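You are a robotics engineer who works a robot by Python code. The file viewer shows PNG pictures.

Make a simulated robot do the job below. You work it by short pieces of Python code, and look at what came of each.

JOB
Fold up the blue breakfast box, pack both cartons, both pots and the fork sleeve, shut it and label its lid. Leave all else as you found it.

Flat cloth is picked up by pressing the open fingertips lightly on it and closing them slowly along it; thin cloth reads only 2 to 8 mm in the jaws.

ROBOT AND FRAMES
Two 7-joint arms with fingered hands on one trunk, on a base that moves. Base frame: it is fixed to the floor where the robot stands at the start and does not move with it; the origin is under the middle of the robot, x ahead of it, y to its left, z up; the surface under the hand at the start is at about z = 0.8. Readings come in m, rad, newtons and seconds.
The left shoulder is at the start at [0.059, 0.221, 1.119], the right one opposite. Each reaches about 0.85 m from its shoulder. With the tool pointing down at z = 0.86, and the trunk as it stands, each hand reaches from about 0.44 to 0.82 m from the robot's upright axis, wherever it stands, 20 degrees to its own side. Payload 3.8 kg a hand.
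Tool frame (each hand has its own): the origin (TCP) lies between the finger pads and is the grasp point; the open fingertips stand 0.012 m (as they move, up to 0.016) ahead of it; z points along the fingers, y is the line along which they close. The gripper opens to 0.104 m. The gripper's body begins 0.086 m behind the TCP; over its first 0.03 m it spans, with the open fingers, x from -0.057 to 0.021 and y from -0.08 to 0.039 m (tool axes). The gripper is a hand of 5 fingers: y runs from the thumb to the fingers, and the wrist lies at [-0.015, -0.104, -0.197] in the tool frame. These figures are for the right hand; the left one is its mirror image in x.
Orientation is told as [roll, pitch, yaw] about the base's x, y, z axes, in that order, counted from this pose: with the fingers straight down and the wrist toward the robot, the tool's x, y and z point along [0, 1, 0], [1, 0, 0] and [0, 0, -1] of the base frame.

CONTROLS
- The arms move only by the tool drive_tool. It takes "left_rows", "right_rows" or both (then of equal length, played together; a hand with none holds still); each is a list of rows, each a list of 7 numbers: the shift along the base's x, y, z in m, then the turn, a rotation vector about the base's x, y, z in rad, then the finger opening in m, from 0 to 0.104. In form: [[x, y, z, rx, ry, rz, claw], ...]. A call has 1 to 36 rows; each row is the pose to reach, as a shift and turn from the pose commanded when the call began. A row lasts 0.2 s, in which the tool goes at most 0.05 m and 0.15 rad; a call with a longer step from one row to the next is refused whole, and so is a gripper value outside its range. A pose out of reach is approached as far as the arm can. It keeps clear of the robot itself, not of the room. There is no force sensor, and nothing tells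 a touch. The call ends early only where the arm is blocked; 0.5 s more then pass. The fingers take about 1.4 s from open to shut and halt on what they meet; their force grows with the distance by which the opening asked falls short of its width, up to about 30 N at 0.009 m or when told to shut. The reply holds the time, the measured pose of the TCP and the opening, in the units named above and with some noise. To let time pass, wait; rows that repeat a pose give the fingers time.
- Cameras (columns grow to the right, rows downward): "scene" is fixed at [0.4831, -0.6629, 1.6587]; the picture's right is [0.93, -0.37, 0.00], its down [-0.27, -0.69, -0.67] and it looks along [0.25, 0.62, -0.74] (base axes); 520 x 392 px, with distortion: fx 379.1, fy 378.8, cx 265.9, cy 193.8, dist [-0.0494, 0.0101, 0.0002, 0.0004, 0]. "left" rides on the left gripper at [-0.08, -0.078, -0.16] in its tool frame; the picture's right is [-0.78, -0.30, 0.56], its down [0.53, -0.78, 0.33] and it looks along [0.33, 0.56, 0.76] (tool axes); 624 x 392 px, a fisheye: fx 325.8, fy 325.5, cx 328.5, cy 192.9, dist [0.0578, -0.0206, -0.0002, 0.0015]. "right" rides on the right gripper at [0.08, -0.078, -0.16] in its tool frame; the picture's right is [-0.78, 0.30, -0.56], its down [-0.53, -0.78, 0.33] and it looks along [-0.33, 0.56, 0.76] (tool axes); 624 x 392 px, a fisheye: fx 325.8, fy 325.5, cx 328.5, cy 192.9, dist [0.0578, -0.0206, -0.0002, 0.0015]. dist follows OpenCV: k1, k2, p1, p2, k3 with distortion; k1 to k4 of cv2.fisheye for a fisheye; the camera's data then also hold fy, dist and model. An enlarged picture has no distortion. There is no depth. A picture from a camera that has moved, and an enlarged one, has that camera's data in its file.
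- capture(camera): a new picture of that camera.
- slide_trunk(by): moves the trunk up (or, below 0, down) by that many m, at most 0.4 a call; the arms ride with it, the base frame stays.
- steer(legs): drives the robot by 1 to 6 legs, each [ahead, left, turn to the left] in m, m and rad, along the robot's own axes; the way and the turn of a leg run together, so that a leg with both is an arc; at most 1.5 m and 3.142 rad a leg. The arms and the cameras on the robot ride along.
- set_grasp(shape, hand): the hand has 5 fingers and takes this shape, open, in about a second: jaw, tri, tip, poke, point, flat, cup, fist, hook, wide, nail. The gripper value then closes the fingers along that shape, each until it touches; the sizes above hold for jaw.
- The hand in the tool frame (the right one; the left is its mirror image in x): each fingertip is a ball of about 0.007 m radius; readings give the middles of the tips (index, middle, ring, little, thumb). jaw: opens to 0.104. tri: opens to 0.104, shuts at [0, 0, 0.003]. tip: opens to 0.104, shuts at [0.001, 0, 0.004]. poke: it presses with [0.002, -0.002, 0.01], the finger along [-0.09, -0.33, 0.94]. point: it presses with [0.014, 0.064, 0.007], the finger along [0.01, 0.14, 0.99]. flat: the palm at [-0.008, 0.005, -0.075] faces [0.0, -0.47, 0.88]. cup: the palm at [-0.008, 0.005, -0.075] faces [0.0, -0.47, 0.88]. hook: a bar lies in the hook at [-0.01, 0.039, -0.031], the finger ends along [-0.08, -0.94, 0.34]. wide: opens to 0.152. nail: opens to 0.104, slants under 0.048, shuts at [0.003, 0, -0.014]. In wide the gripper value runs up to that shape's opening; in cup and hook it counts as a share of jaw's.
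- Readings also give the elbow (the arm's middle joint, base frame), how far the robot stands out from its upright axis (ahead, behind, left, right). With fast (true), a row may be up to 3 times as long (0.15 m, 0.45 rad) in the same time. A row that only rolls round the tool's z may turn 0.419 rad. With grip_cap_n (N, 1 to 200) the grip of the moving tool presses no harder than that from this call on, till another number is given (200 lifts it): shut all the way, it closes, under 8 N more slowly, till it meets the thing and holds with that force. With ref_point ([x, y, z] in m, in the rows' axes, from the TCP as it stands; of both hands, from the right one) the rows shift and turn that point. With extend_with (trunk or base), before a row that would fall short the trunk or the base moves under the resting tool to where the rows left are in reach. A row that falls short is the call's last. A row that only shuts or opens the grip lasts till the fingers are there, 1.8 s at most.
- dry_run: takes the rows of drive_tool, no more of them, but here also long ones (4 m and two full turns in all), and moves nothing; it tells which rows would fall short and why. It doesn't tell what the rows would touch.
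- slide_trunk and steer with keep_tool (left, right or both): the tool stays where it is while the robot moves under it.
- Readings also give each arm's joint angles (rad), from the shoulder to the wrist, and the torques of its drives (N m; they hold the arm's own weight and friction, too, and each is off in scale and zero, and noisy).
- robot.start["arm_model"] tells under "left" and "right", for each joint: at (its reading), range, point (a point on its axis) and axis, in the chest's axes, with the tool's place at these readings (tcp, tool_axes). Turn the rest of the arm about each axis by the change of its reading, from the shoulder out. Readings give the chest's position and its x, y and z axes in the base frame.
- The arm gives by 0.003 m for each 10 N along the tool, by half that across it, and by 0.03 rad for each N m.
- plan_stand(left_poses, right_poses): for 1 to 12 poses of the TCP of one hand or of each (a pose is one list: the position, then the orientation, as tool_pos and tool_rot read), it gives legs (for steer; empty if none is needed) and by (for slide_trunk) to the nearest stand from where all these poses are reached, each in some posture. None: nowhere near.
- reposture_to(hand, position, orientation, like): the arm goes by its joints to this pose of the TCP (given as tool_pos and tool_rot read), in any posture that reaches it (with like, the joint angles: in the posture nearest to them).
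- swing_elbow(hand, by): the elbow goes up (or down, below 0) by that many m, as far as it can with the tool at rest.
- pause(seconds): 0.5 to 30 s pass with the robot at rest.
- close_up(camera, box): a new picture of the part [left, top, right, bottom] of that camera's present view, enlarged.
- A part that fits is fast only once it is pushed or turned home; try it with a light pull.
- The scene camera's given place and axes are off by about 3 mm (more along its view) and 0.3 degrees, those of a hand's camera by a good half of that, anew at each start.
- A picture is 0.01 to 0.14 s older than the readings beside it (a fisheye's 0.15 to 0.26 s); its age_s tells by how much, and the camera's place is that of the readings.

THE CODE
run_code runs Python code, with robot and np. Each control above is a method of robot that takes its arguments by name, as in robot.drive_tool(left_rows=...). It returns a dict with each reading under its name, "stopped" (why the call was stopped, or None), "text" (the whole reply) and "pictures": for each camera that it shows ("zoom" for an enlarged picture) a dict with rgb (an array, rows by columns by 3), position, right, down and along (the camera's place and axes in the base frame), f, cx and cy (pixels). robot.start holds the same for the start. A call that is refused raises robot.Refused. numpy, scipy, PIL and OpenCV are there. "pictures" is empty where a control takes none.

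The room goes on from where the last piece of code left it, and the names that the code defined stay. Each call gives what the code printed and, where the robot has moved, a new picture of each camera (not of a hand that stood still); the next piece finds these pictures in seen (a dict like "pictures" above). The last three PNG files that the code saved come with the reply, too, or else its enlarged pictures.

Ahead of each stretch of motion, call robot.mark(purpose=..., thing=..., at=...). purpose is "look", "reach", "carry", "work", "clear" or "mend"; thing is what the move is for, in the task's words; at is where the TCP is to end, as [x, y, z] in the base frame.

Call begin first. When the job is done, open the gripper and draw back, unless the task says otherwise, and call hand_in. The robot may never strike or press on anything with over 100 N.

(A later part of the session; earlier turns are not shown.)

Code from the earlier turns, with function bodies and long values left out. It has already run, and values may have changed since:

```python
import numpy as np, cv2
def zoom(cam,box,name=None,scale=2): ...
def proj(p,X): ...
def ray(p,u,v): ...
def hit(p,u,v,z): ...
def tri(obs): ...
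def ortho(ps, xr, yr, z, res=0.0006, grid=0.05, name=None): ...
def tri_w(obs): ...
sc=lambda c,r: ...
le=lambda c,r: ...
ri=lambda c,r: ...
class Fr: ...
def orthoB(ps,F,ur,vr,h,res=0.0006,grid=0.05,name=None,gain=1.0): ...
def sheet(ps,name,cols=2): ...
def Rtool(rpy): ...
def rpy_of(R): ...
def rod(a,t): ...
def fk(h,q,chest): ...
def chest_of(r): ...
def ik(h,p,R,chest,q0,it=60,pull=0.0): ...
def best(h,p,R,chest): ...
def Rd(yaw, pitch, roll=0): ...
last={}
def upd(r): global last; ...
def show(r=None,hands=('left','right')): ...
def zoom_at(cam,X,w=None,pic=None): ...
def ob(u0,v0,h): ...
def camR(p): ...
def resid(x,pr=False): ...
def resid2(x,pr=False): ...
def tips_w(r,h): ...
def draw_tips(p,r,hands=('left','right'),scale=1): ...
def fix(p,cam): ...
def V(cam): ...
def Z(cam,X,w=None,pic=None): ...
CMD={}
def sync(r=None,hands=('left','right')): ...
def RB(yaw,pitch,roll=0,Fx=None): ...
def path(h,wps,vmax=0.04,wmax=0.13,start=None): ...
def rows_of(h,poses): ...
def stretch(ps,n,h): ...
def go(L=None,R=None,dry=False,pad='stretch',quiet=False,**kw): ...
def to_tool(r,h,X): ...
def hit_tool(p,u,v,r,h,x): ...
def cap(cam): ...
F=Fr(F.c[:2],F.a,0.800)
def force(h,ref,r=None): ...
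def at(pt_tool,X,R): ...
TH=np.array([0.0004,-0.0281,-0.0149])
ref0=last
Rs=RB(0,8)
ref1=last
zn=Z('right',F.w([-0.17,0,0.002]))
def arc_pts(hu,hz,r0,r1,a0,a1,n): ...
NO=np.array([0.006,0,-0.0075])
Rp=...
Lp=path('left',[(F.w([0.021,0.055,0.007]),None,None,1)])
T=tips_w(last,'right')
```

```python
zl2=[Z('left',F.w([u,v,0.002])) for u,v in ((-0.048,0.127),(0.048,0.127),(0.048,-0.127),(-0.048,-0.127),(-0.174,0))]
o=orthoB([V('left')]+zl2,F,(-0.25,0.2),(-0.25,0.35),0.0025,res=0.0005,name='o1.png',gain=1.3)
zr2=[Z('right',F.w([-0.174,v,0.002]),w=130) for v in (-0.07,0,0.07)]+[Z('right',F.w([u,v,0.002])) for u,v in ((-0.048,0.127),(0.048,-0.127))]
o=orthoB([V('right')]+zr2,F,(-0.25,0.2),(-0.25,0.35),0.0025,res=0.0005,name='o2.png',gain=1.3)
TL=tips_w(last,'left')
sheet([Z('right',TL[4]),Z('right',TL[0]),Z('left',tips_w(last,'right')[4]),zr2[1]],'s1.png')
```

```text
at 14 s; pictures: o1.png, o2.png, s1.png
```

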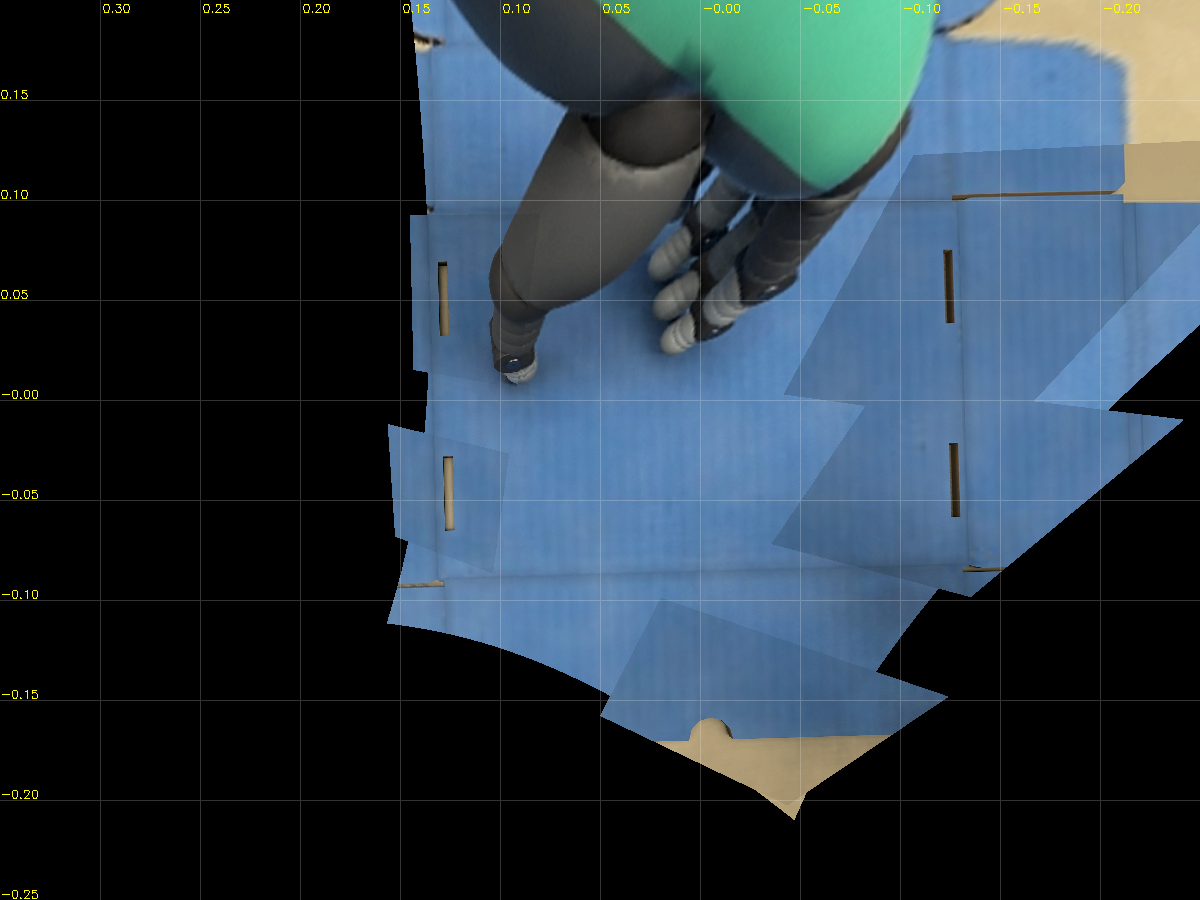

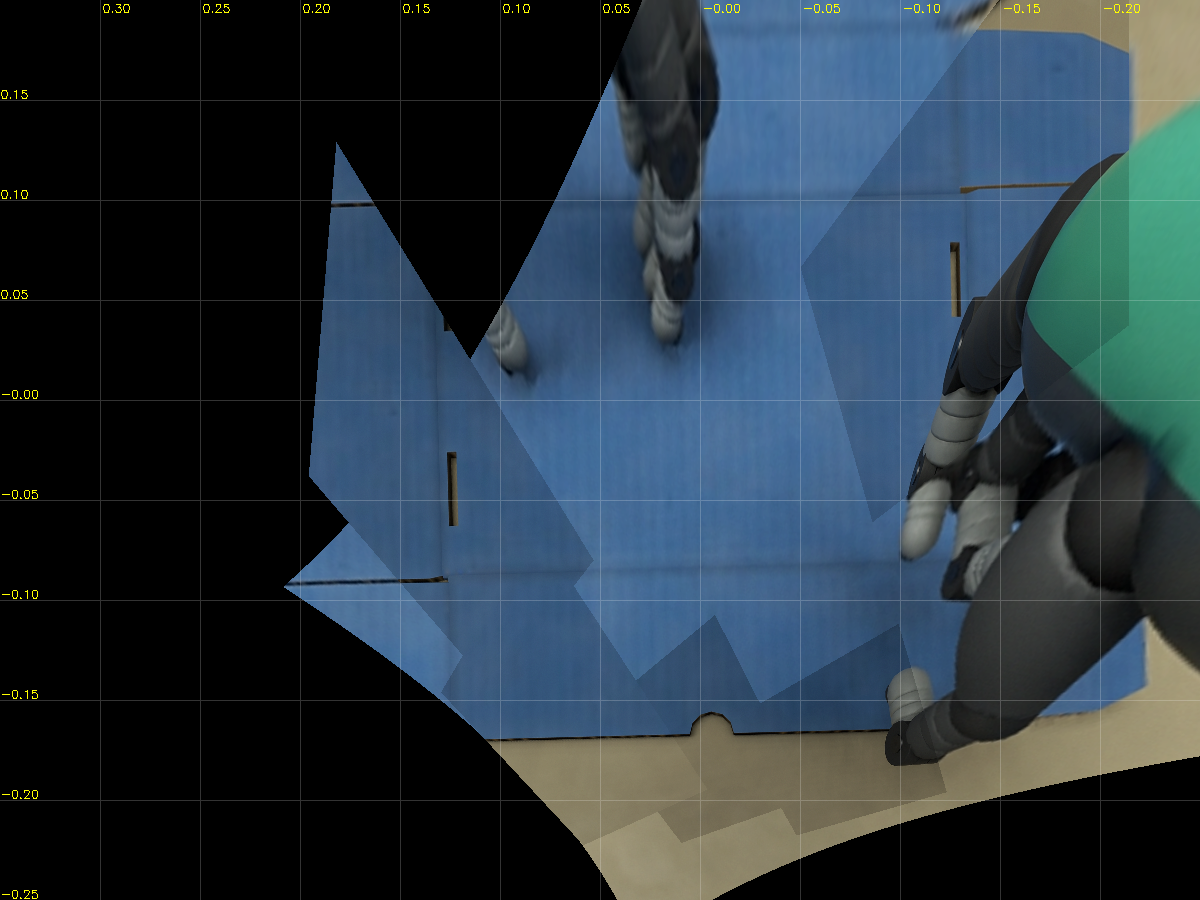

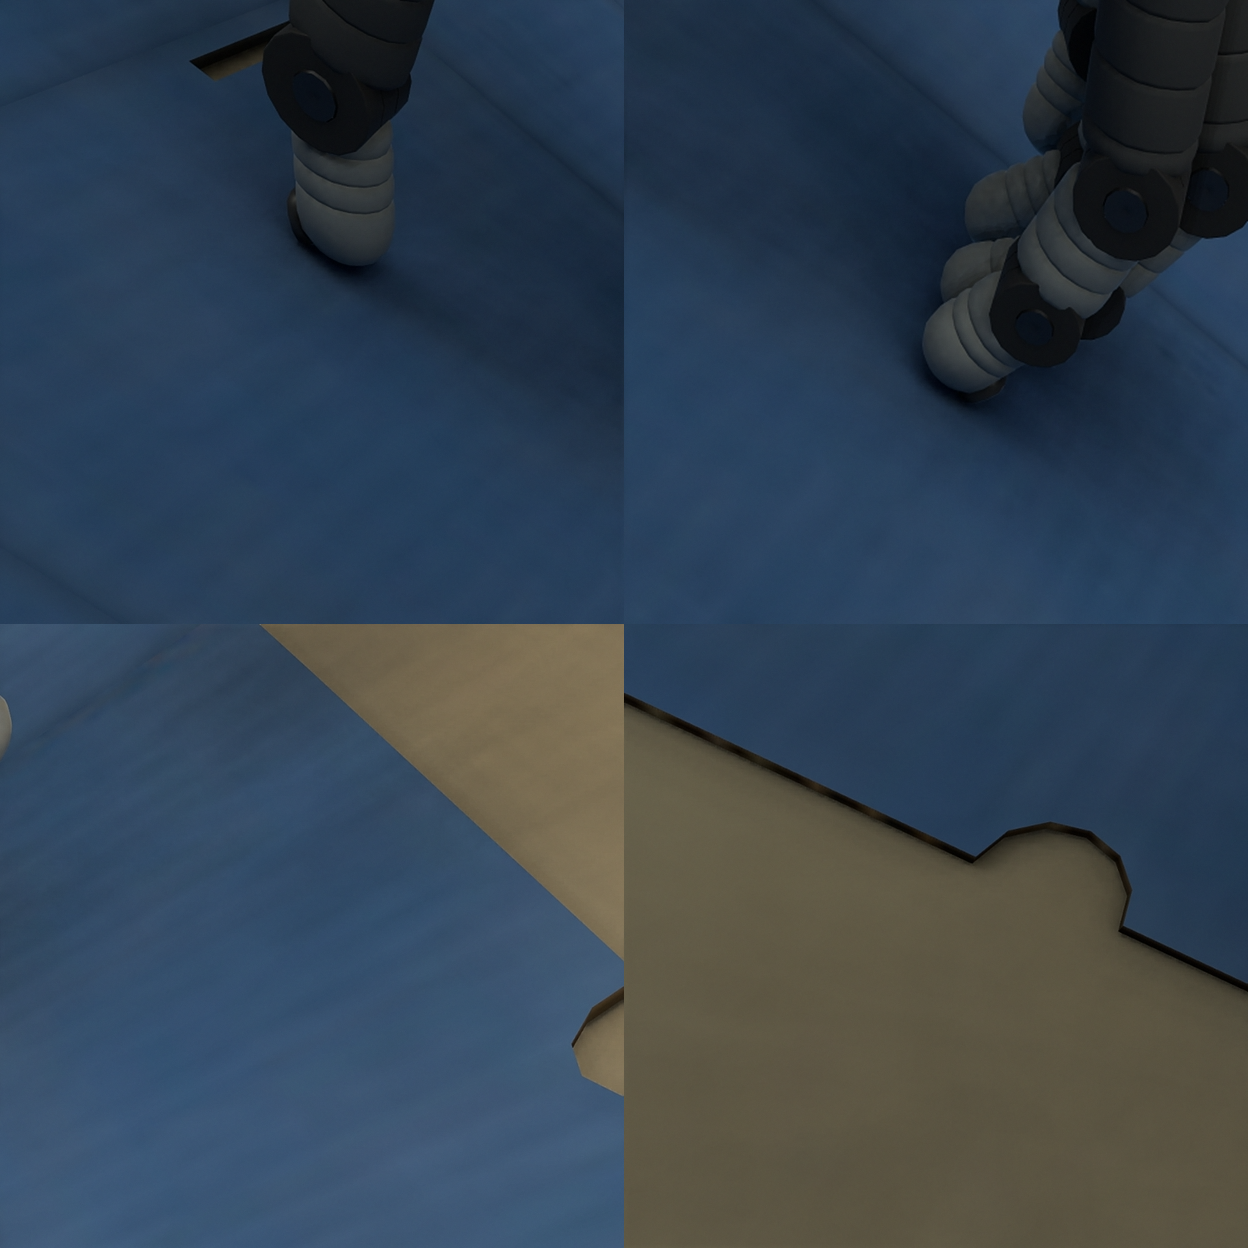

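```python
Fold=F
F=Fr(F.w([0.0045,0.001,0])[:2],F.a+np.radians(1.55),0.800)
Rs=RB(0,6)
Lp=path('left',[(CMD['left'][0]+[0,0,-0.005],Fold.R@Rd(-75,-1.5),None,3)])
Rp=path('right',[(at(TH,F.w([-0.19,0.04,0.022]),Rs),Rs,None,4),(at(TH,F.w([-0.187,0.04,0.004]),Rs),Rs,None,3),(at(TH,F.w([-0.1735,0.04,0.003]),Rs),Rs,None,4)])
go(Lp,Rp,dry=True,pad='hold')
robot.mark(purpose='mend',thing='blue breakfast box, front wall',at=list(Rp[-1][0]))
r=go(Lp,Rp,pad='hold')
print(force('left',ref0),force('right',ref1)); print(F.b(tips_w(last,'right')).round(4)[[0,4]])
T=tips_w(last,'right')
for c_ in ('left','right','scene'): cap(c_)
sheet([draw_tips(x,last) for x in (Z('right',T[4]),Z('scene',T[4]),Z('left',T[4]))],'s1.png')
o=orthoB([V('right')],F,(-0.22,0.1),(-0.1,0.3),0.0025,res=0.0005,name='o2.png',gain=1.3)
```

```text
dry 11 rows: every row is in reach
left fingertips at the last pose, as now bent (base frame): [[0.515, 0.339, 0.797], [0.527, 0.352, 0.797], [0.538, 0.363, 0.801], [0.549, 0.373, 0.813], [0.464, 0.394, 0.8]]
right fingertips at the last pose, as now bent (base frame): [[0.388, 0.281, 0.808], [0.365, 0.254, 0.838], [0.371, 0.238, 0.845], [0.376, 0.228, 0.852], [0.342, 0.251, 0.803]]
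t 17.1 stopped None base [-0.0052, -0.002, 0.57] chest [-0.0038, -0.0027, 1.1881] [0.8348, 0.5416, -0.0988]
left B [0.0185 0.0507 0.0139] ypr [-76.8  -0.2   0.6] gap 0.0553 jaw q [1.012, 0.07, -0.513, 0.784, 0.995, -1.274, -1.087] elb [0.116 0.344 1.026] tau [4.73, 0.06, -0.39, 0.16, -1.09, -1.04, -0.33]
right B [-0.1486  0.0434 -0.0037] ypr [-0.1  6.   0.1] gap 0.0411 nail q [0.408, 0.208, -0.922, 1.855, -0.22, -1.414, 0.932] elb [ 0.26  -0.135  0.912] tau [10.97, -1.32, 4.49, 2.94, -0.89, 1.02, 0.07]
  err left [ 0.5 -2.8 11.9] rot [-1.2 -0.9 -0.2] tips [[-0.0058, 0.0362, 0.0034], [0.0107, 0.036, 0.0026], [0.026, 0.0365, 0.0008], [0.0417, 0.0389, -0.0122], [0.0004, -0.0338, 0.0026]]
  err right [-4.6  3.8  5.2] rot [ 0.1 -0.  -0.1] tips [[0.0015, 0.0269, -0.0143], [-0.0091, -0.0043, -0.047], [-0.0245, -0.0069, -0.0549], [-0.0361, -0.0075, -0.0623], [0.0013, -0.0301, -0.0145]]
[ 3.5 -2.1 12.2] [-11.7  -1.5   5.3]
[[-0.1233  0.0448  0.0133]
 [-0.18    0.0447  0.0076]]
at 17 s; pictures: scene, right, left, s1.png, o2.png
```

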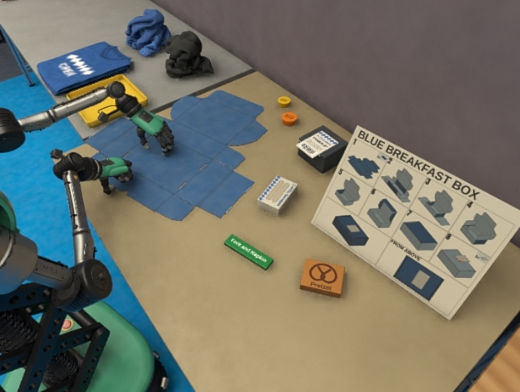

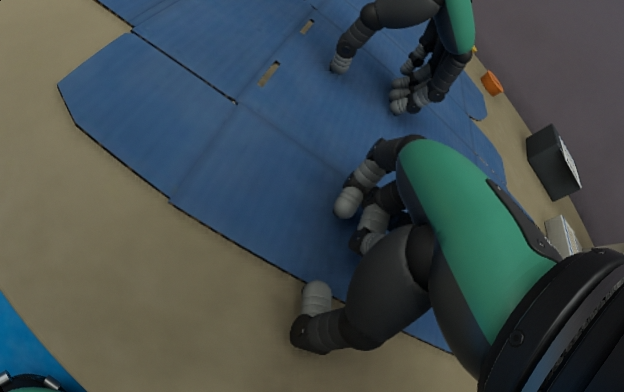

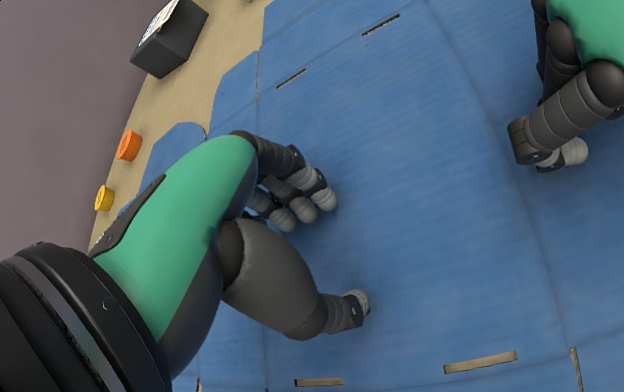

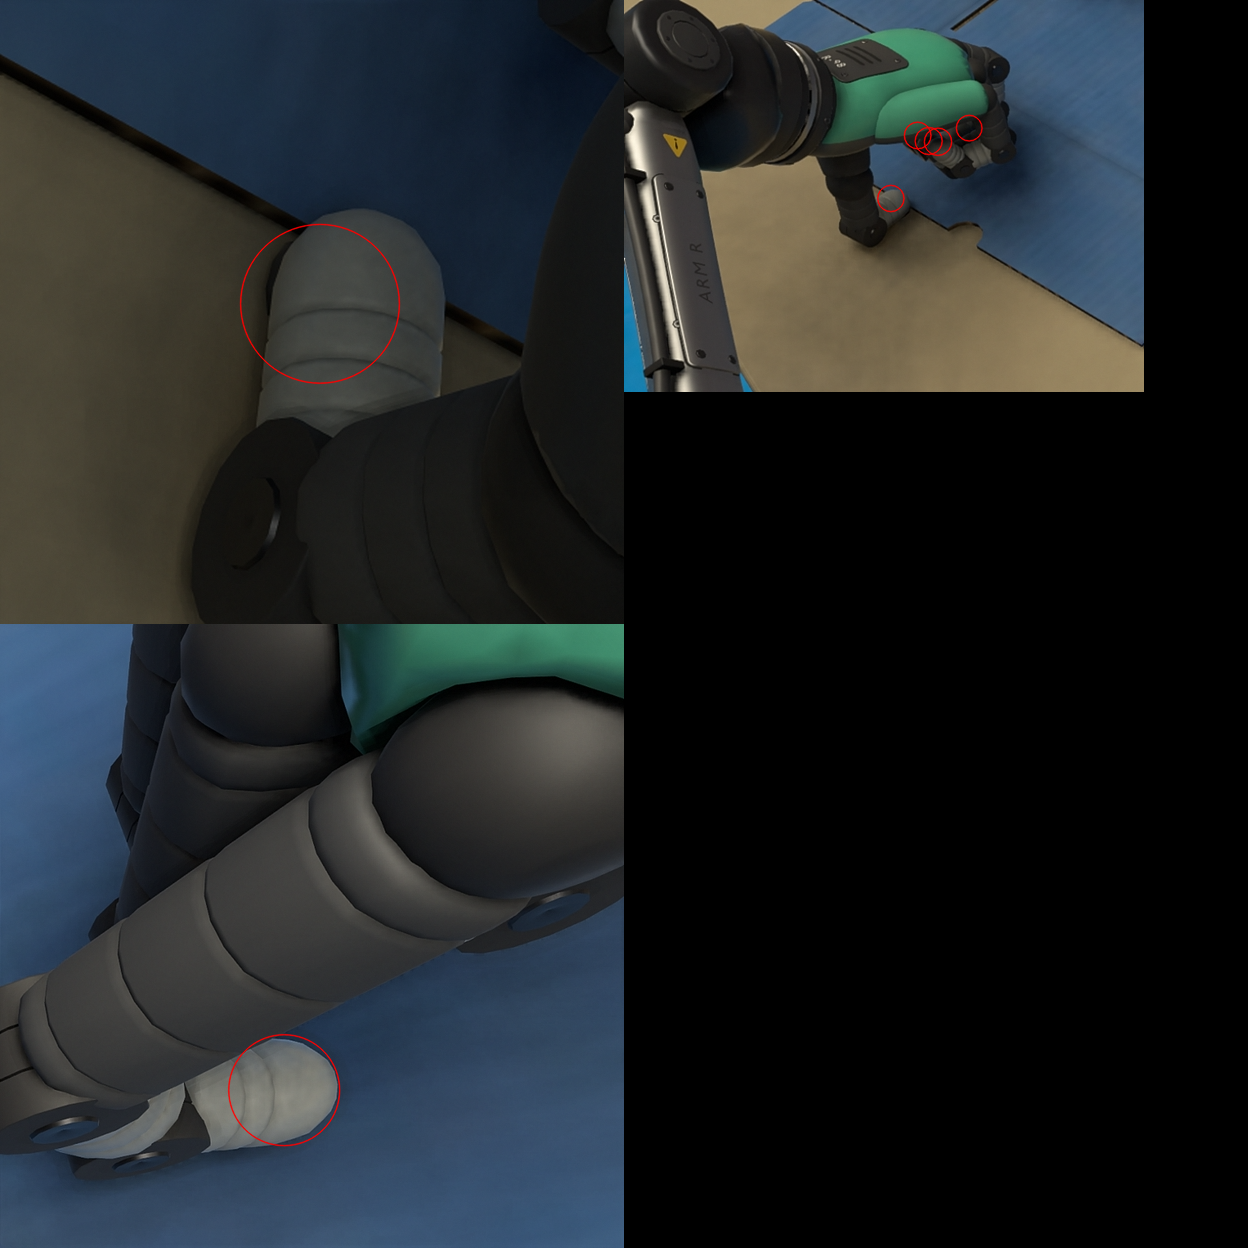

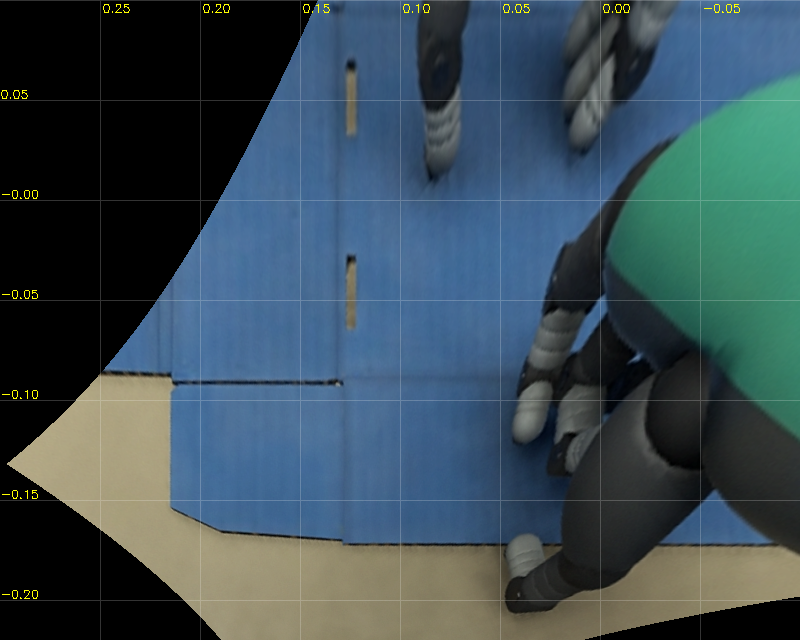

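```python
NO=np.array([0.0085,0,-0.007])
Rp=path('right',[(at(TH,F.w(np.array([u,0.039,z])-NO),Rs),Rs,None) for u,z in [(-0.1635,-0.002)]+arc_pts(-0.0895,0.001,0.074,0.075,0,25,7)])
robot.mark(purpose='work',thing='blue breakfast box, front wall',at=list(Rp[-1][0]))
r=go(None,Rp)
print(force('left',ref0),force('right',ref1)); print(F.b(tips_w(last,'right')).round(4)[[0,4]])
T=tips_w(last,'right')
for c_ in ('left','right','scene'): cap(c_)
sheet([draw_tips(x,last) for x in (Z('right',T[4]),Z('scene',T[4]))],'s1.png')
```

```text
t 19.4 stopped None base [-0.0051, -0.0019, 0.57] chest [-0.0016, -0.0003, 1.1879] [0.8346, 0.5416, -0.1006]
right B [-0.1366  0.0407  0.0279] ypr [-0.3  6.5  0.1] gap 0.0414 nail q [0.447, 0.19, -0.888, 1.895, -0.192, -1.478, 0.885] elb [ 0.266 -0.127  0.918] tau [10.76, -3.17, 2.67, 5.95, -0.43, 0.38, 0.02]
  err right [-0.1  2.1  0.1] rot [ 0.1 -0.5 -0.3] tips [[0.0015, 0.0269, -0.0143], [-0.0091, -0.0043, -0.047], [-0.0245, -0.0069, -0.0549], [-0.0361, -0.0075, -0.0623], [0.0014, -0.028, -0.0156]]
[ 2.3 -1.7 14. ] [-1.2  0.2 -3.5]
[[-0.1114  0.042   0.0451]
 [-0.1661  0.0422  0.0402]]
at 19 s; pictures: scene, right, s1.png
```

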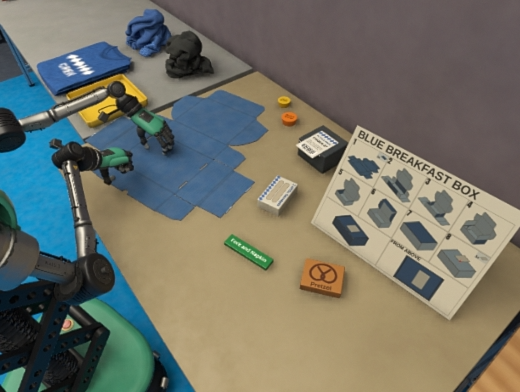

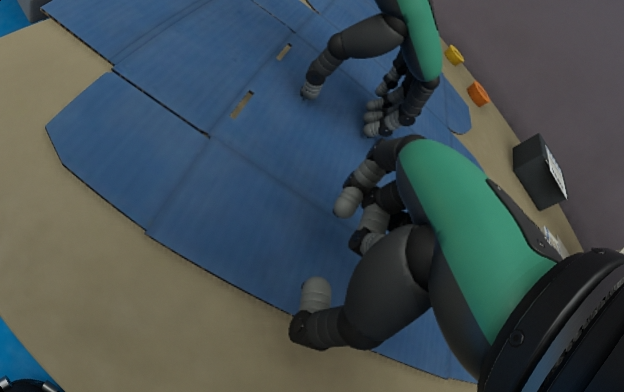

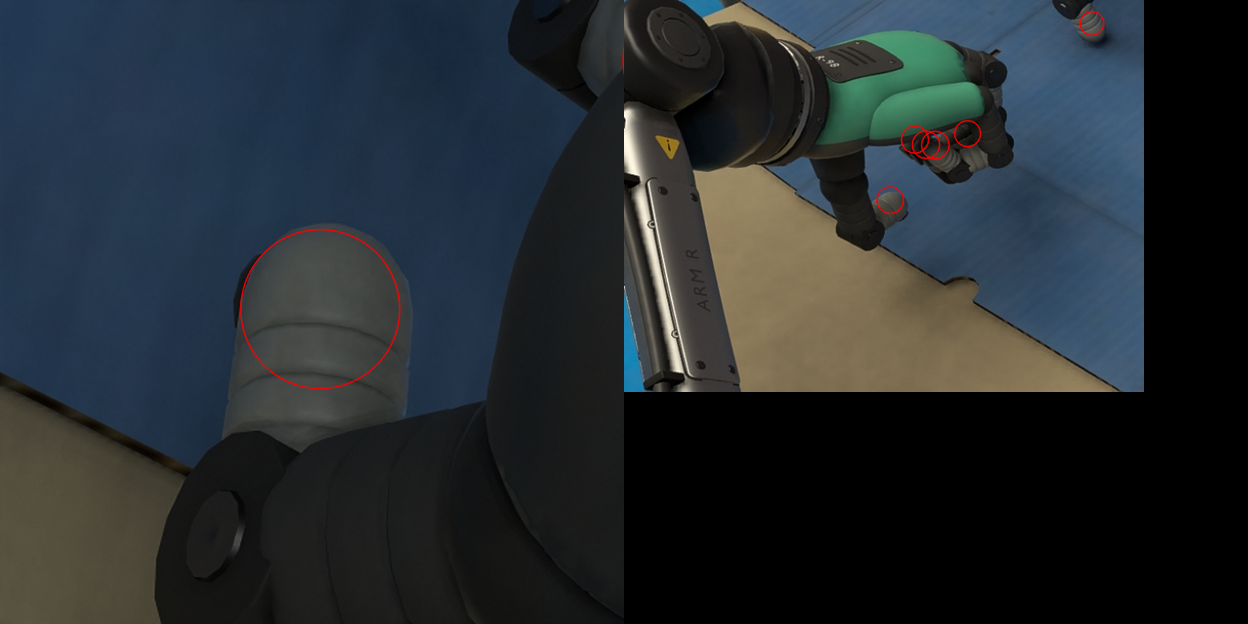

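```python
# table edge from the scene picture
ze=[Z('scene',[x,y,0.8]) for x,y in ((0.19,0.40),(0.26,0.1),(0.35,-0.2))]
o=orthoB([V('scene'),V('right')]+ze[:1],F,(-0.45,0.0),(-0.3,0.4),0.0,res=0.0006,name='o1.png',gain=1.1)
D=np.array([-0.17,0.01,0])
Fn=Fr(F.w(D)[:2],F.a)
Lp=path('left',[(CMD['left'][0]+F.R@[-0.01,0,0.004],None,None,1),(CMD['left'][0]+F.R@D+[0,0,0.004],None,None,10)])
Rh=RB(45,30)
Rp=path('right',[(at(TH,Fn.w([-0.195,-0.05,0.03]),Rh),Rh,0.044)])
go(Lp,Rp,dry=True)
R2=path('right',[(at(TH,Fn.w([-0.192,-0.05,-0.012]),Rh),Rh,None),(at(TH,Fn.w([-0.160,-0.03,-0.012]),Rh),Rh,None)],start=Rp[-1])
go(Lp,Rp+R2,dry=True,pad='hold')
ch=chest_of(last)
for yaw in (30,45,60):
  for pit in (20,30):
    R_=RB(yaw,pit); b_=best('right',at(TH,Fn.w([-0.192,-0.05,-0.012]),R_),R_,ch); print(yaw,pit,b_[2].round(2),round(b_[4],2),round(b_[5],4),b_[3][3].round(3))
```

```text
dry 11 rows: every row is in reach
left fingertips at the last pose, as now bent (base frame): [[0.37, 0.252, 0.801], [0.38, 0.264, 0.802], [0.392, 0.275, 0.805], [0.404, 0.285, 0.817], [0.32, 0.303, 0.804]]
right fingertips at the last pose, as now bent (base frame): [[0.239, 0.123, 0.857], [0.241, 0.078, 0.87], [0.255, 0.069, 0.875], [0.265, 0.062, 0.881], [0.229, 0.075, 0.83]]
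dry 11 rows: every row is in reach
left fingertips at the last pose, as now bent (base frame): [[0.37, 0.252, 0.801], [0.38, 0.264, 0.802], [0.392, 0.275, 0.805], [0.404, 0.285, 0.817], [0.32, 0.303, 0.804]]
right fingertips at the last pose, as now bent (base frame): [[0.256, 0.159, 0.815], [0.258, 0.114, 0.828], [0.273, 0.105, 0.833], [0.283, 0.099, 0.839], [0.246, 0.112, 0.788]]
30 20 [-0.9  -0.1  -0.25  2.42  0.43 -0.62 -0.87] 0.1 0.0 [-0.06  -0.257  1.003]
30 30 [-0.94 -0.04 -0.21  2.36  0.92 -0.44 -1.26] 0.15 0.0 [-0.057 -0.278  1.012]
45 20 [-0.76  0.09 -0.2   2.4   0.65 -0.79 -0.94] 0.11 0.0 [-0.007 -0.291  0.972]
45 30 [-0.83  0.04 -0.12  2.35  1.05 -0.71 -1.33] 0.17 0.0 [-0.025 -0.288  0.986]
60 20 [-0.64  0.12 -0.15  2.36  0.84 -1.04 -1.12] 0.15 0.0 [ 0.022 -0.285  0.95 ]
60 30 [-0.69  0.08 -0.06  2.3   1.15 -1.   -1.38] 0.21 0.0 [ 0.007 -0.284  0.959]
at 19 s; pictures: scene, o1.png
```

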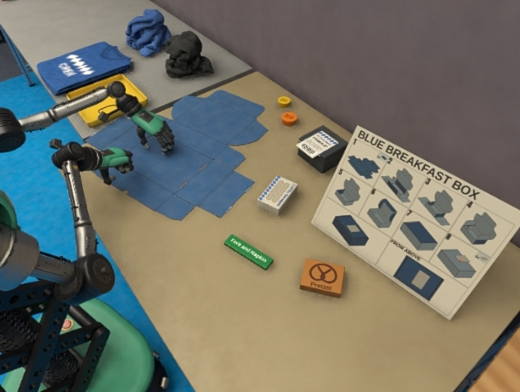

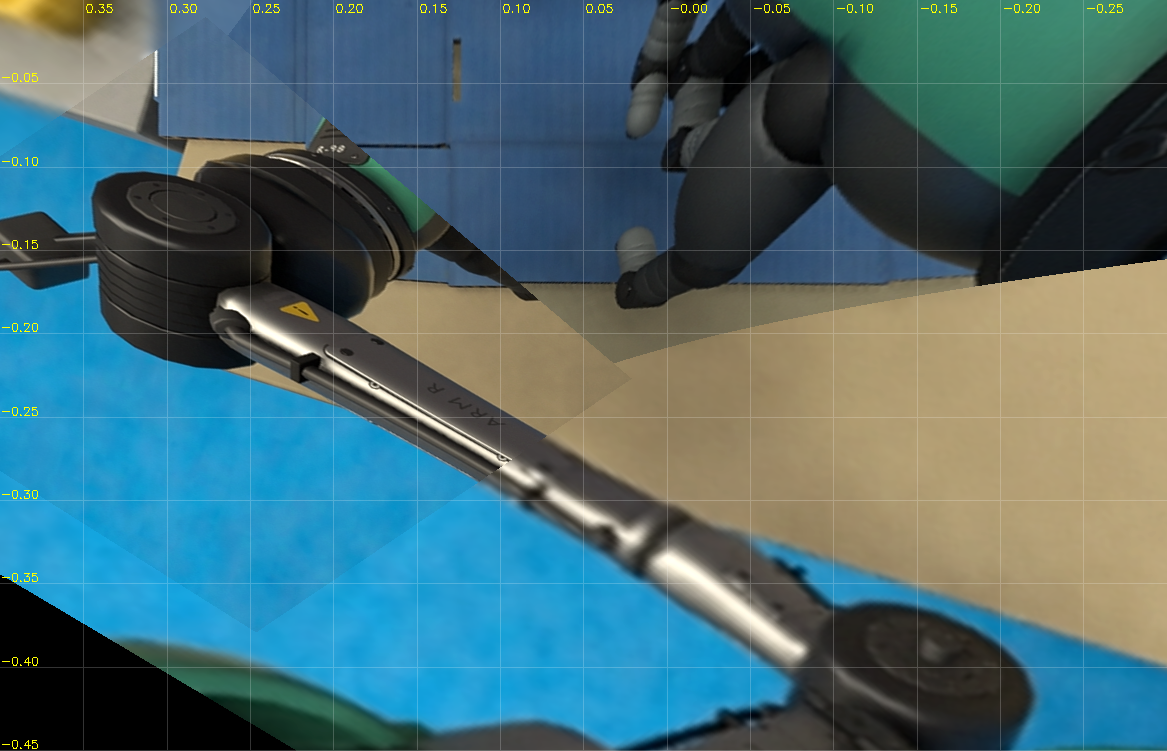

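```python
Rh=RB(55,30)
Rp=path('right',[(at(TH,Fn.w([-0.195,-0.055,0.03]),Rh),Rh,0.044)])
go(Lp,Rp,dry=True)
robot.mark(purpose='work',thing='blue breakfast box, drawn to the table edge',at=list(Lp[-1][0]))
r=go(Lp,Rp)
F=Fn
print(force('left',ref0))
for c_ in ('left','right','scene'): cap(c_)
zl2=[Z('left',F.w([u,v,0.002])) for u,v in ((-0.048,0.127),(0.048,0.127),(0.048,-0.127),(-0.048,-0.127),(-0.174,0))]
o=orthoB([V('left')]+zl2,F,(-0.25,0.2),(-0.25,0.35),0.0025,res=0.0005,name='o1.png',gain=1.3)
```

```text
dry 11 rows: every row is in reach
left fingertips at the last pose, as now bent (base frame): [[0.37, 0.252, 0.801], [0.38, 0.264, 0.802], [0.392, 0.275, 0.805], [0.404, 0.285, 0.817], [0.32, 0.303, 0.804]]
right fingertips at the last pose, as now bent (base frame): [[0.233, 0.119, 0.857], [0.243, 0.076, 0.87], [0.259, 0.069, 0.875], [0.27, 0.064, 0.881], [0.232, 0.071, 0.83]]
t 22.7 stopped None base [-0.0051, -0.0019, 0.57] chest [-0.0, -0.0017, 1.1876] [0.8345, 0.5415, -0.1019]
left B [-0.1479  0.0622  0.014 ] ypr [-76.6  -0.2   0.7] gap 0.0586 jaw q [0.48, 0.415, -0.559, 1.791, 0.956, -1.354, -0.667] elb [-0.037  0.365  0.938] tau [1.95, 1.14, -0.65, 0.35, -0.3, -2.1, -0.24]
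right B [-0.3451 -0.0169  0.0306] ypr [54.7 30.2  0.1] gap 0.0428 nail q [-0.201, 1.194, -0.773, 2.461, -0.353, -0.215, 0.864] elb [ 0.281 -0.394  1.059] tau [3.43, 3.39, 2.76, 5.86, -0.04, 0.42, 0.0]
  err left [ 4.1 -1.3  8. ] rot [-1.1 -1.  -0.1] tips [[-0.0051, 0.0381, 0.0046], [0.0116, 0.036, 0.0025], [0.026, 0.0365, 0.0008], [0.0417, 0.0389, -0.0122], [0.0019, -0.0358, 0.0036]]
  err right [ 1.3  2.3 -0.5] rot [ 0.2 -0.1 -0.3] tips [[0.0013, 0.0293, -0.014], [-0.0091, -0.0043, -0.047], [-0.0245, -0.0069, -0.0549], [-0.0361, -0.0075, -0.0623], [0.0015, -0.0289, -0.0153]]
[ 5.7 -1.8 17.2]
at 23 s; pictures: scene, right, left, o1.png
```

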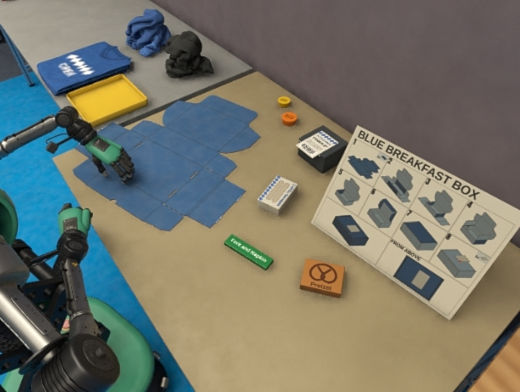

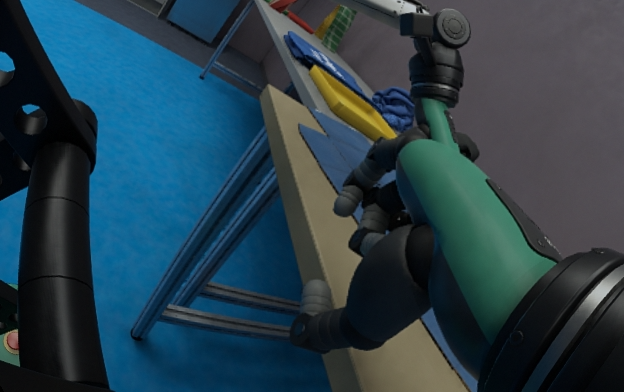

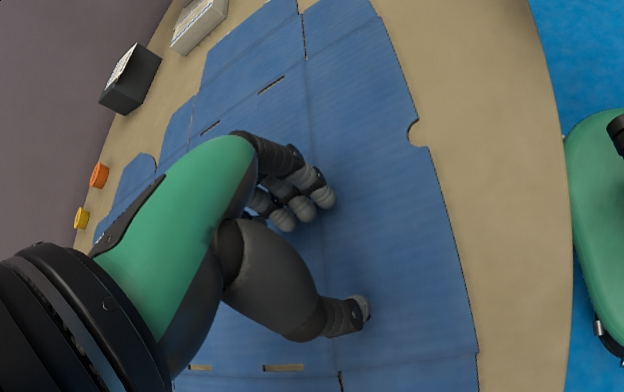

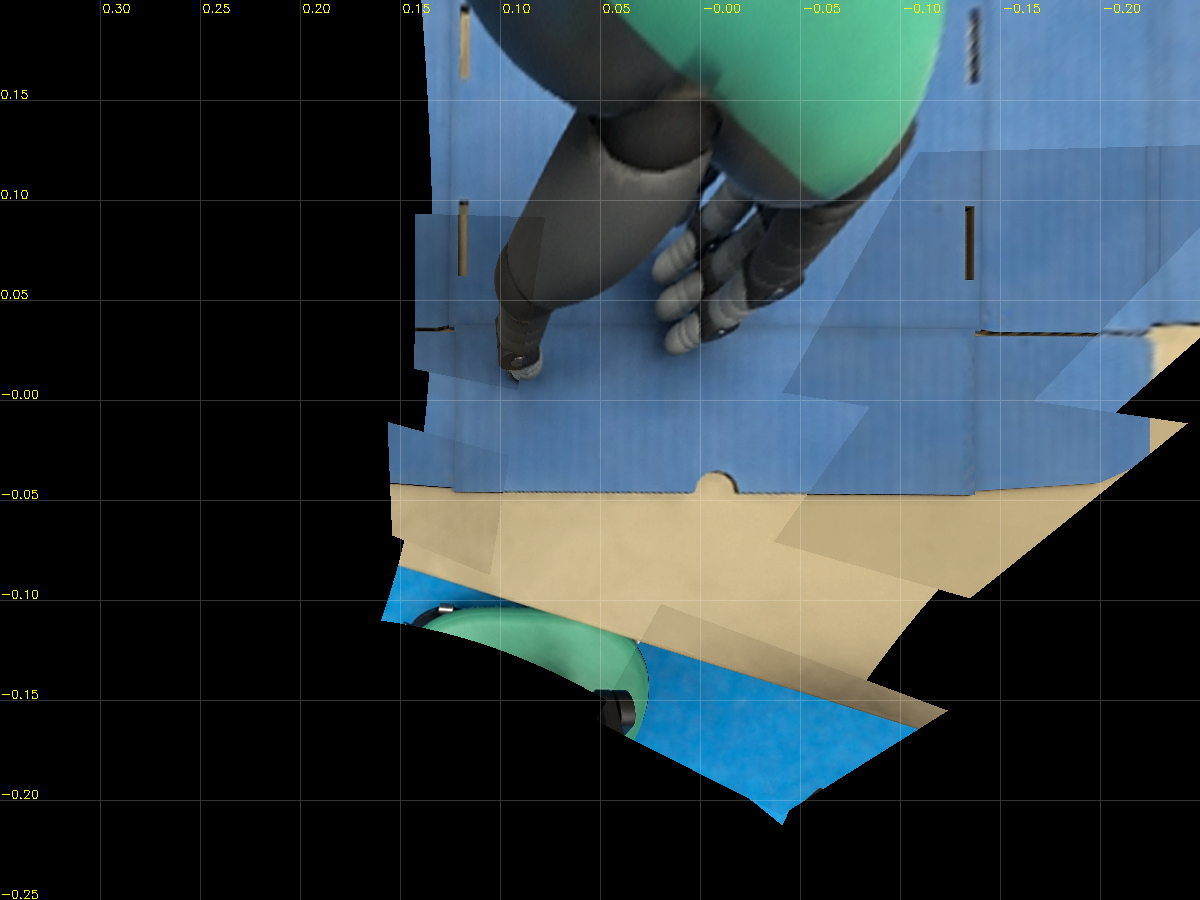

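```python
Fgoal=Fn
F=Fr(Fn.w([0.1275,-0.008,0])[:2],Fn.a-np.radians(0.45))
Lp=path('left',[(CMD['left'][0]+[0,0,0.025],None,None,2),(F.w([0.02,0.10,0.035]),RB(-82,0),0.104)])
go(Lp,dry=True)
robot.mark(purpose='mend',thing='blue breakfast box, base panel',at=list(Lp[-1][0]))
r=go(Lp)
r=upd(robot.set_grasp(shape='flat',hand='left')); show(hands=('left',)); print(r['left_fingertips']); print(F.b(tips_w(last,'left')).round(4))
```

```text
dry 6 rows: every row is in reach
left fingertips at the last pose, as now bent (base frame): [[0.454, 0.354, 0.831], [0.466, 0.366, 0.832], [0.477, 0.376, 0.835], [0.489, 0.385, 0.847], [0.409, 0.413, 0.832]]
t 24.4 stopped None base [-0.005, -0.0019, 0.57] chest [0.0007, -0.0002, 1.187] [0.8344, 0.5415, -0.1032]
left B [0.021  0.1016 0.0341] ypr [-82.3   0.2  -0.1] gap 0.1003 jaw q [0.88, 0.284, -0.531, 1.14, 1.134, -1.428, -1.07] elb [0.06  0.38  0.998] tau [11.1, -0.35, 4.18, 5.36, 0.45, 0.4, -0.12]
  err left [ 1.   1.6 -0.9] rot [-0.2  0.1 -0.3] tips [[-0.0053, 0.0563, 0.0034], [0.0115, 0.058, 0.0041], [0.0271, 0.0588, -0.0007], [0.0419, 0.0558, -0.018], [-0.0006, -0.0596, 0.0015]]
t 25.3 stopped None base [-0.0051, -0.0019, 0.57] chest [0.0002, -0.0004, 1.187] [0.8344, 0.5414, -0.1028]
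left B [0.0207 0.1008 0.0347] ypr [-82.2   0.2   0.1] gap 0.0 flat q [0.876, 0.286, -0.531, 1.148, 1.133, -1.424, -1.066] elb [0.056 0.38  0.997] tau [11.49, -0.84, 4.4, 4.74, 0.57, 0.46, -0.15]
[[-0.0108, 0.0938, -0.0208], [0.011, 0.1021, -0.0145], [0.0316, 0.0918, -0.0185], [0.0531, 0.0716, -0.0327], [-0.0464, 0.0526, -0.0459]]
[[ 0.0227  0.0065  0.0558]
 [ 0.0455  0.0012  0.0495]
 [ 0.0645  0.0142  0.0535]
 [ 0.083   0.0372  0.0677]
 [-0.0182  0.0425  0.0807]]
at 25 s; pictures: scene, left
```

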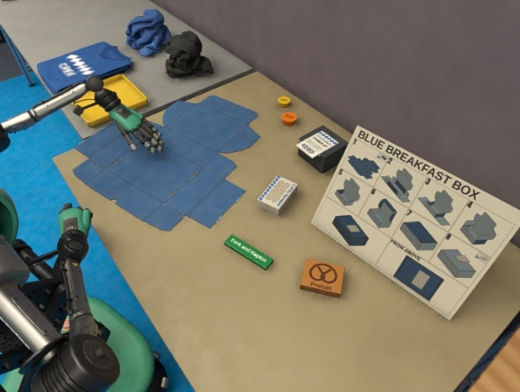

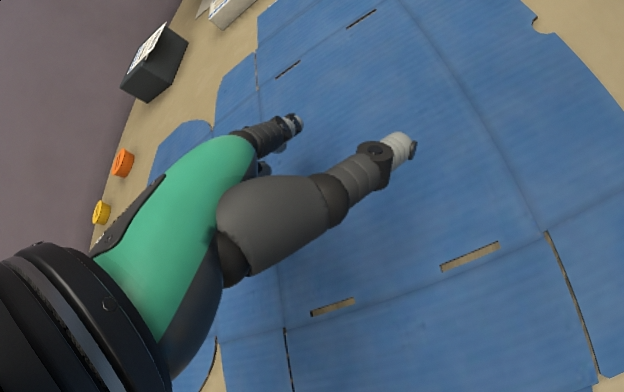

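```python
MIDF=np.array([0.011,0.1021,-0.0145])
Rl=RB(-85,5,0)
sync(hands=('left',)); refL=last
Lp=path('left',[(at(MIDF,F.w([0.045,0.0,0.015]),Rl),Rl,None,3),(at(MIDF,F.w([0.045,0.0,-0.002]),Rl),Rl,None,2),(at(MIDF,F.w([-0.005,0.003,-0.002]),Rl),Rl,None,4)])
robot.mark(purpose='work',thing='blue breakfast box, drawn to the table edge',at=list(Lp[-1][0]))
r=go(Lp); print(force('left',refL)); print(F.b(tips_w(last,'left')).round(4))
cap('left')
zl2=[Z('left',F.w([u-0.05,v,0.002])) for u,v in ((-0.048,0.127),(0.048,0.127),(0.048,-0.127),(-0.048,-0.127))]
o=orthoB([V('left')]+zl2,F,(-0.25,0.2),(-0.25,0.35),0.0025,res=0.0005,name='o1.png',gain=1.3)
```

```text
t 27.6 stopped None base [-0.0051, -0.0019, 0.57] chest [-0.0006, 0.0009, 1.1879] [0.8345, 0.5414, -0.1024]
left B [-0.0249  0.1001 -0.0241] ypr [-84.5   5.7   0.3] gap 0.096 flat q [0.663, 0.333, -0.482, 1.26, 1.196, -1.335, -1.187] elb [0.01  0.37  0.962] tau [8.48, 0.04, 2.8, 3.65, 0.08, -0.56, -0.31]
  err left [-0.2 -2.1  1.2] rot [-0.6 -0.4  0.6] tips [[-0.0122, 0.0961, -0.0246], [0.012, 0.1069, -0.0225], [0.0331, 0.0984, -0.024], [0.0539, 0.0725, -0.0322], [-0.0406, 0.0554, -0.0472]]
[ 3.5 -1.5  3.4]
[[-0.0282  0.0061  0.0098]
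 [-0.003  -0.0025  0.0089]
 [ 0.0171  0.0082  0.0097]
 [ 0.0352  0.0366  0.0154]
 [-0.0607  0.0459  0.0281]]
at 28 s; pictures: scene, left, o1.png
```

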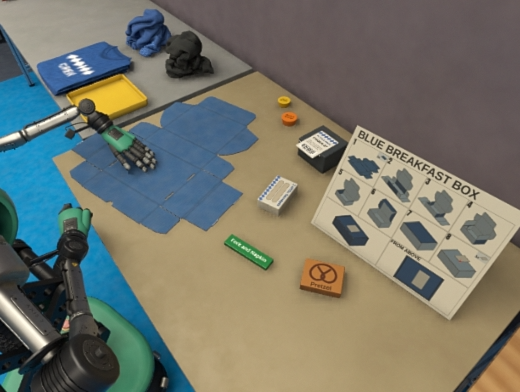

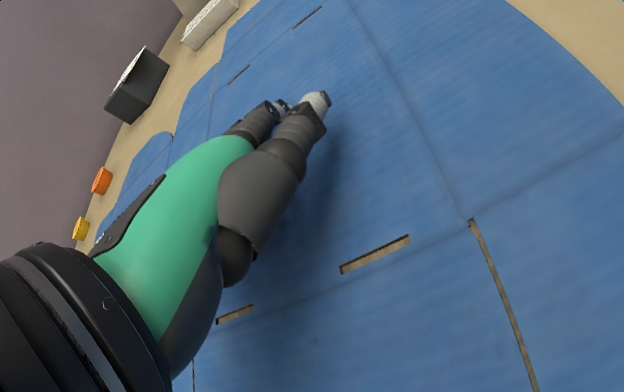

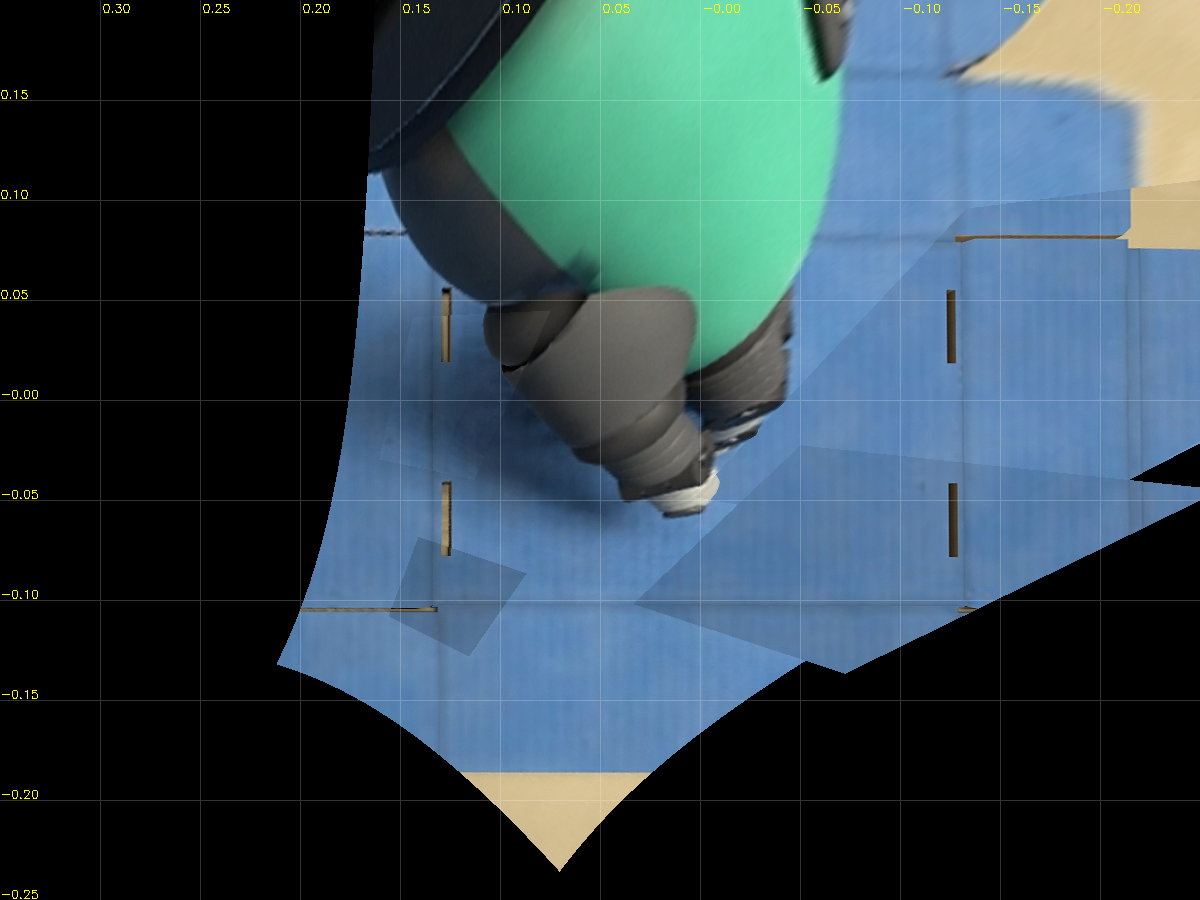

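```python
F=Fr(F.w([-0.0125,0.001,0])[:2],F.a)
IX={'right':np.array([0.0015,0.0269,-0.0143]),'left':np.array([-0.0015,0.0269,-0.0143])}
THS={'right':np.array([0.0004,-0.0281,-0.0149]),'left':np.array([-0.0004,-0.0281,-0.0149])}
Rq=RB(0,-8)
sync(hands=('right',))
Lp0=path('left',[(CMD['left'][0]+[0,0,0.05],None,None,2),(at(IX['left'],F.w([0.105,0.242,0.05]),Rq),Rq,0.104)])
Rp0=path('right',[(at(IX['right'],F.w([-0.10,-0.16,0.08]),RB(25,12)),RB(25,12),0.04),(at(IX['right'],F.w([0.105,-0.245,0.05]),Rq),Rq,0.04)])
go(Lp0,Rp0,dry=True)
Lp1=path('left',[(at(IX['left'],F.w([0.102,0.242,0.005]),Rq),Rq,0.04),(at(IX['left'],F.w([-0.012,0.242,0.005]),Rq),Rq,0.04)],start=Lp0[-1])
Rp1=path('right',[(at(IX['right'],F.w([0.102,-0.245,0.005]),Rq),Rq,0.04),(at(IX['right'],F.w([-0.02,-0.245,0.005]),Rq),Rq,0.04)],start=Rp0[-1])
go(stretch(Lp0,len(Rp0),'left')+Lp1,Rp0+Rp1,dry=True)
print(len(Lp0),len(Rp0))
```

```text
dry 14 rows: every row is in reach
left fingertips at the last pose, as now bent (base frame): [[0.475, 0.574, 0.851], [0.47, 0.6, 0.847], [0.451, 0.612, 0.85], [0.42, 0.616, 0.863], [0.461, 0.53, 0.879]]
right fingertips at the last pose, as now bent (base frame): [[0.688, 0.14, 0.85], [0.67, 0.116, 0.887], [0.678, 0.102, 0.895], [0.684, 0.093, 0.902], [0.64, 0.108, 0.859]]
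dry 18 rows: every row is in reach
left fingertips at the last pose, as now bent (base frame): [[0.378, 0.508, 0.806], [0.373, 0.534, 0.802], [0.354, 0.547, 0.805], [0.323, 0.551, 0.818], [0.364, 0.464, 0.834]]
right fingertips at the last pose, as now bent (base frame): [[0.584, 0.07, 0.805], [0.567, 0.046, 0.842], [0.574, 0.032, 0.85], [0.58, 0.023, 0.857], [0.537, 0.038, 0.814]]
14 12
at 28 s; pictures: scene
```

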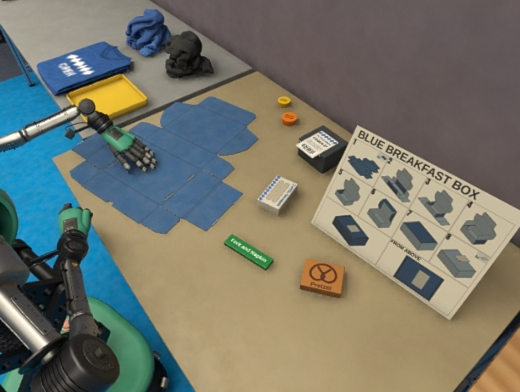

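```python
robot.mark(purpose='mend',thing='blue breakfast box, rear edges of the side walls',at=list(Rp0[-1][0]))
r=go(Lp0,Rp0)
r=upd(robot.set_grasp(shape='nail',hand='left')); show()
for c_ in ('left','right','scene'): cap(c_)
o=orthoB([V('left')],F,(-0.2,0.25),(0,0.45),0.0025,res=0.0006,gain=1.3)
o2=orthoB([V('right')],F,(-0.2,0.25),(-0.45,0.0),0.0025,res=0.0006,gain=1.3)
sheet([o,o2],'s1.png')
```

```text
t 31.0 stopped None base [-0.0051, -0.0019, 0.57] chest [0.0008, -0.0003, 1.1871] [0.8344, 0.5414, -0.1032]
left B [0.0743 0.2425 0.0419] ypr [ 0.4 -7.7  0.1] gap 0.096 flat q [0.726, 0.38, -0.368, 1.4, 0.391, -1.389, 0.298] elb [0.014 0.391 0.977] tau [10.66, 0.79, 3.89, 5.26, -0.27, 0.8, -0.19]
right B [ 0.0755 -0.2498  0.0409] ypr [-0.  -8.2 -0. ] gap 0.0415 nail q [0.963, 0.665, -0.822, 1.314, 0.784, -1.19, 0.422] elb [ 0.408 -0.19   1.037] tau [17.53, 1.85, 6.87, 3.56, -0.2, 0.44, -0.02]
  err left [-2.1 -1.   2.3] rot [ 0.1 -0.3  0.4] tips [[-0.0122, 0.0961, -0.0246], [0.0111, 0.1065, -0.0186], [0.0331, 0.0984, -0.024], [0.0539, 0.0725, -0.0322], [-0.0406, 0.0554, -0.0472]]
  err right [-0.8 -3.3  1.3] rot [ 0.   0.2 -0. ] tips [[0.0004, 0.0281, -0.0141], [-0.0091, -0.0043, -0.047], [-0.0245, -0.0069, -0.0549], [-0.0359, -0.0074, -0.0617], [0.0004, -0.0279, -0.0149]]
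t 31.9 stopped None base [-0.0051, -0.0019, 0.57] chest [0.0011, 0.0001, 1.1871] [0.8344, 0.5414, -0.1036]
left B [0.0747 0.2425 0.0417] ypr [ 0.2 -7.8  0.2] gap 0.099 nail q [0.726, 0.38, -0.368, 1.4, 0.391, -1.388, 0.295] elb [0.014 0.391 0.977] tau [10.63, 1.14, 4.04, 5.25, -0.26, 0.48, -0.2]
right B [ 0.0759 -0.2496  0.0405] ypr [ 0.1 -8.   0. ] gap 0.0415 nail q [0.962, 0.667, -0.822, 1.318, 0.78, -1.189, 0.426] elb [ 0.408 -0.191  1.04 ] tau [17.85, 2.25, 7.01, 3.79, -0.14, 0.39, 0.0]
at 32 s; pictures: scene, right, left, s1.png
```

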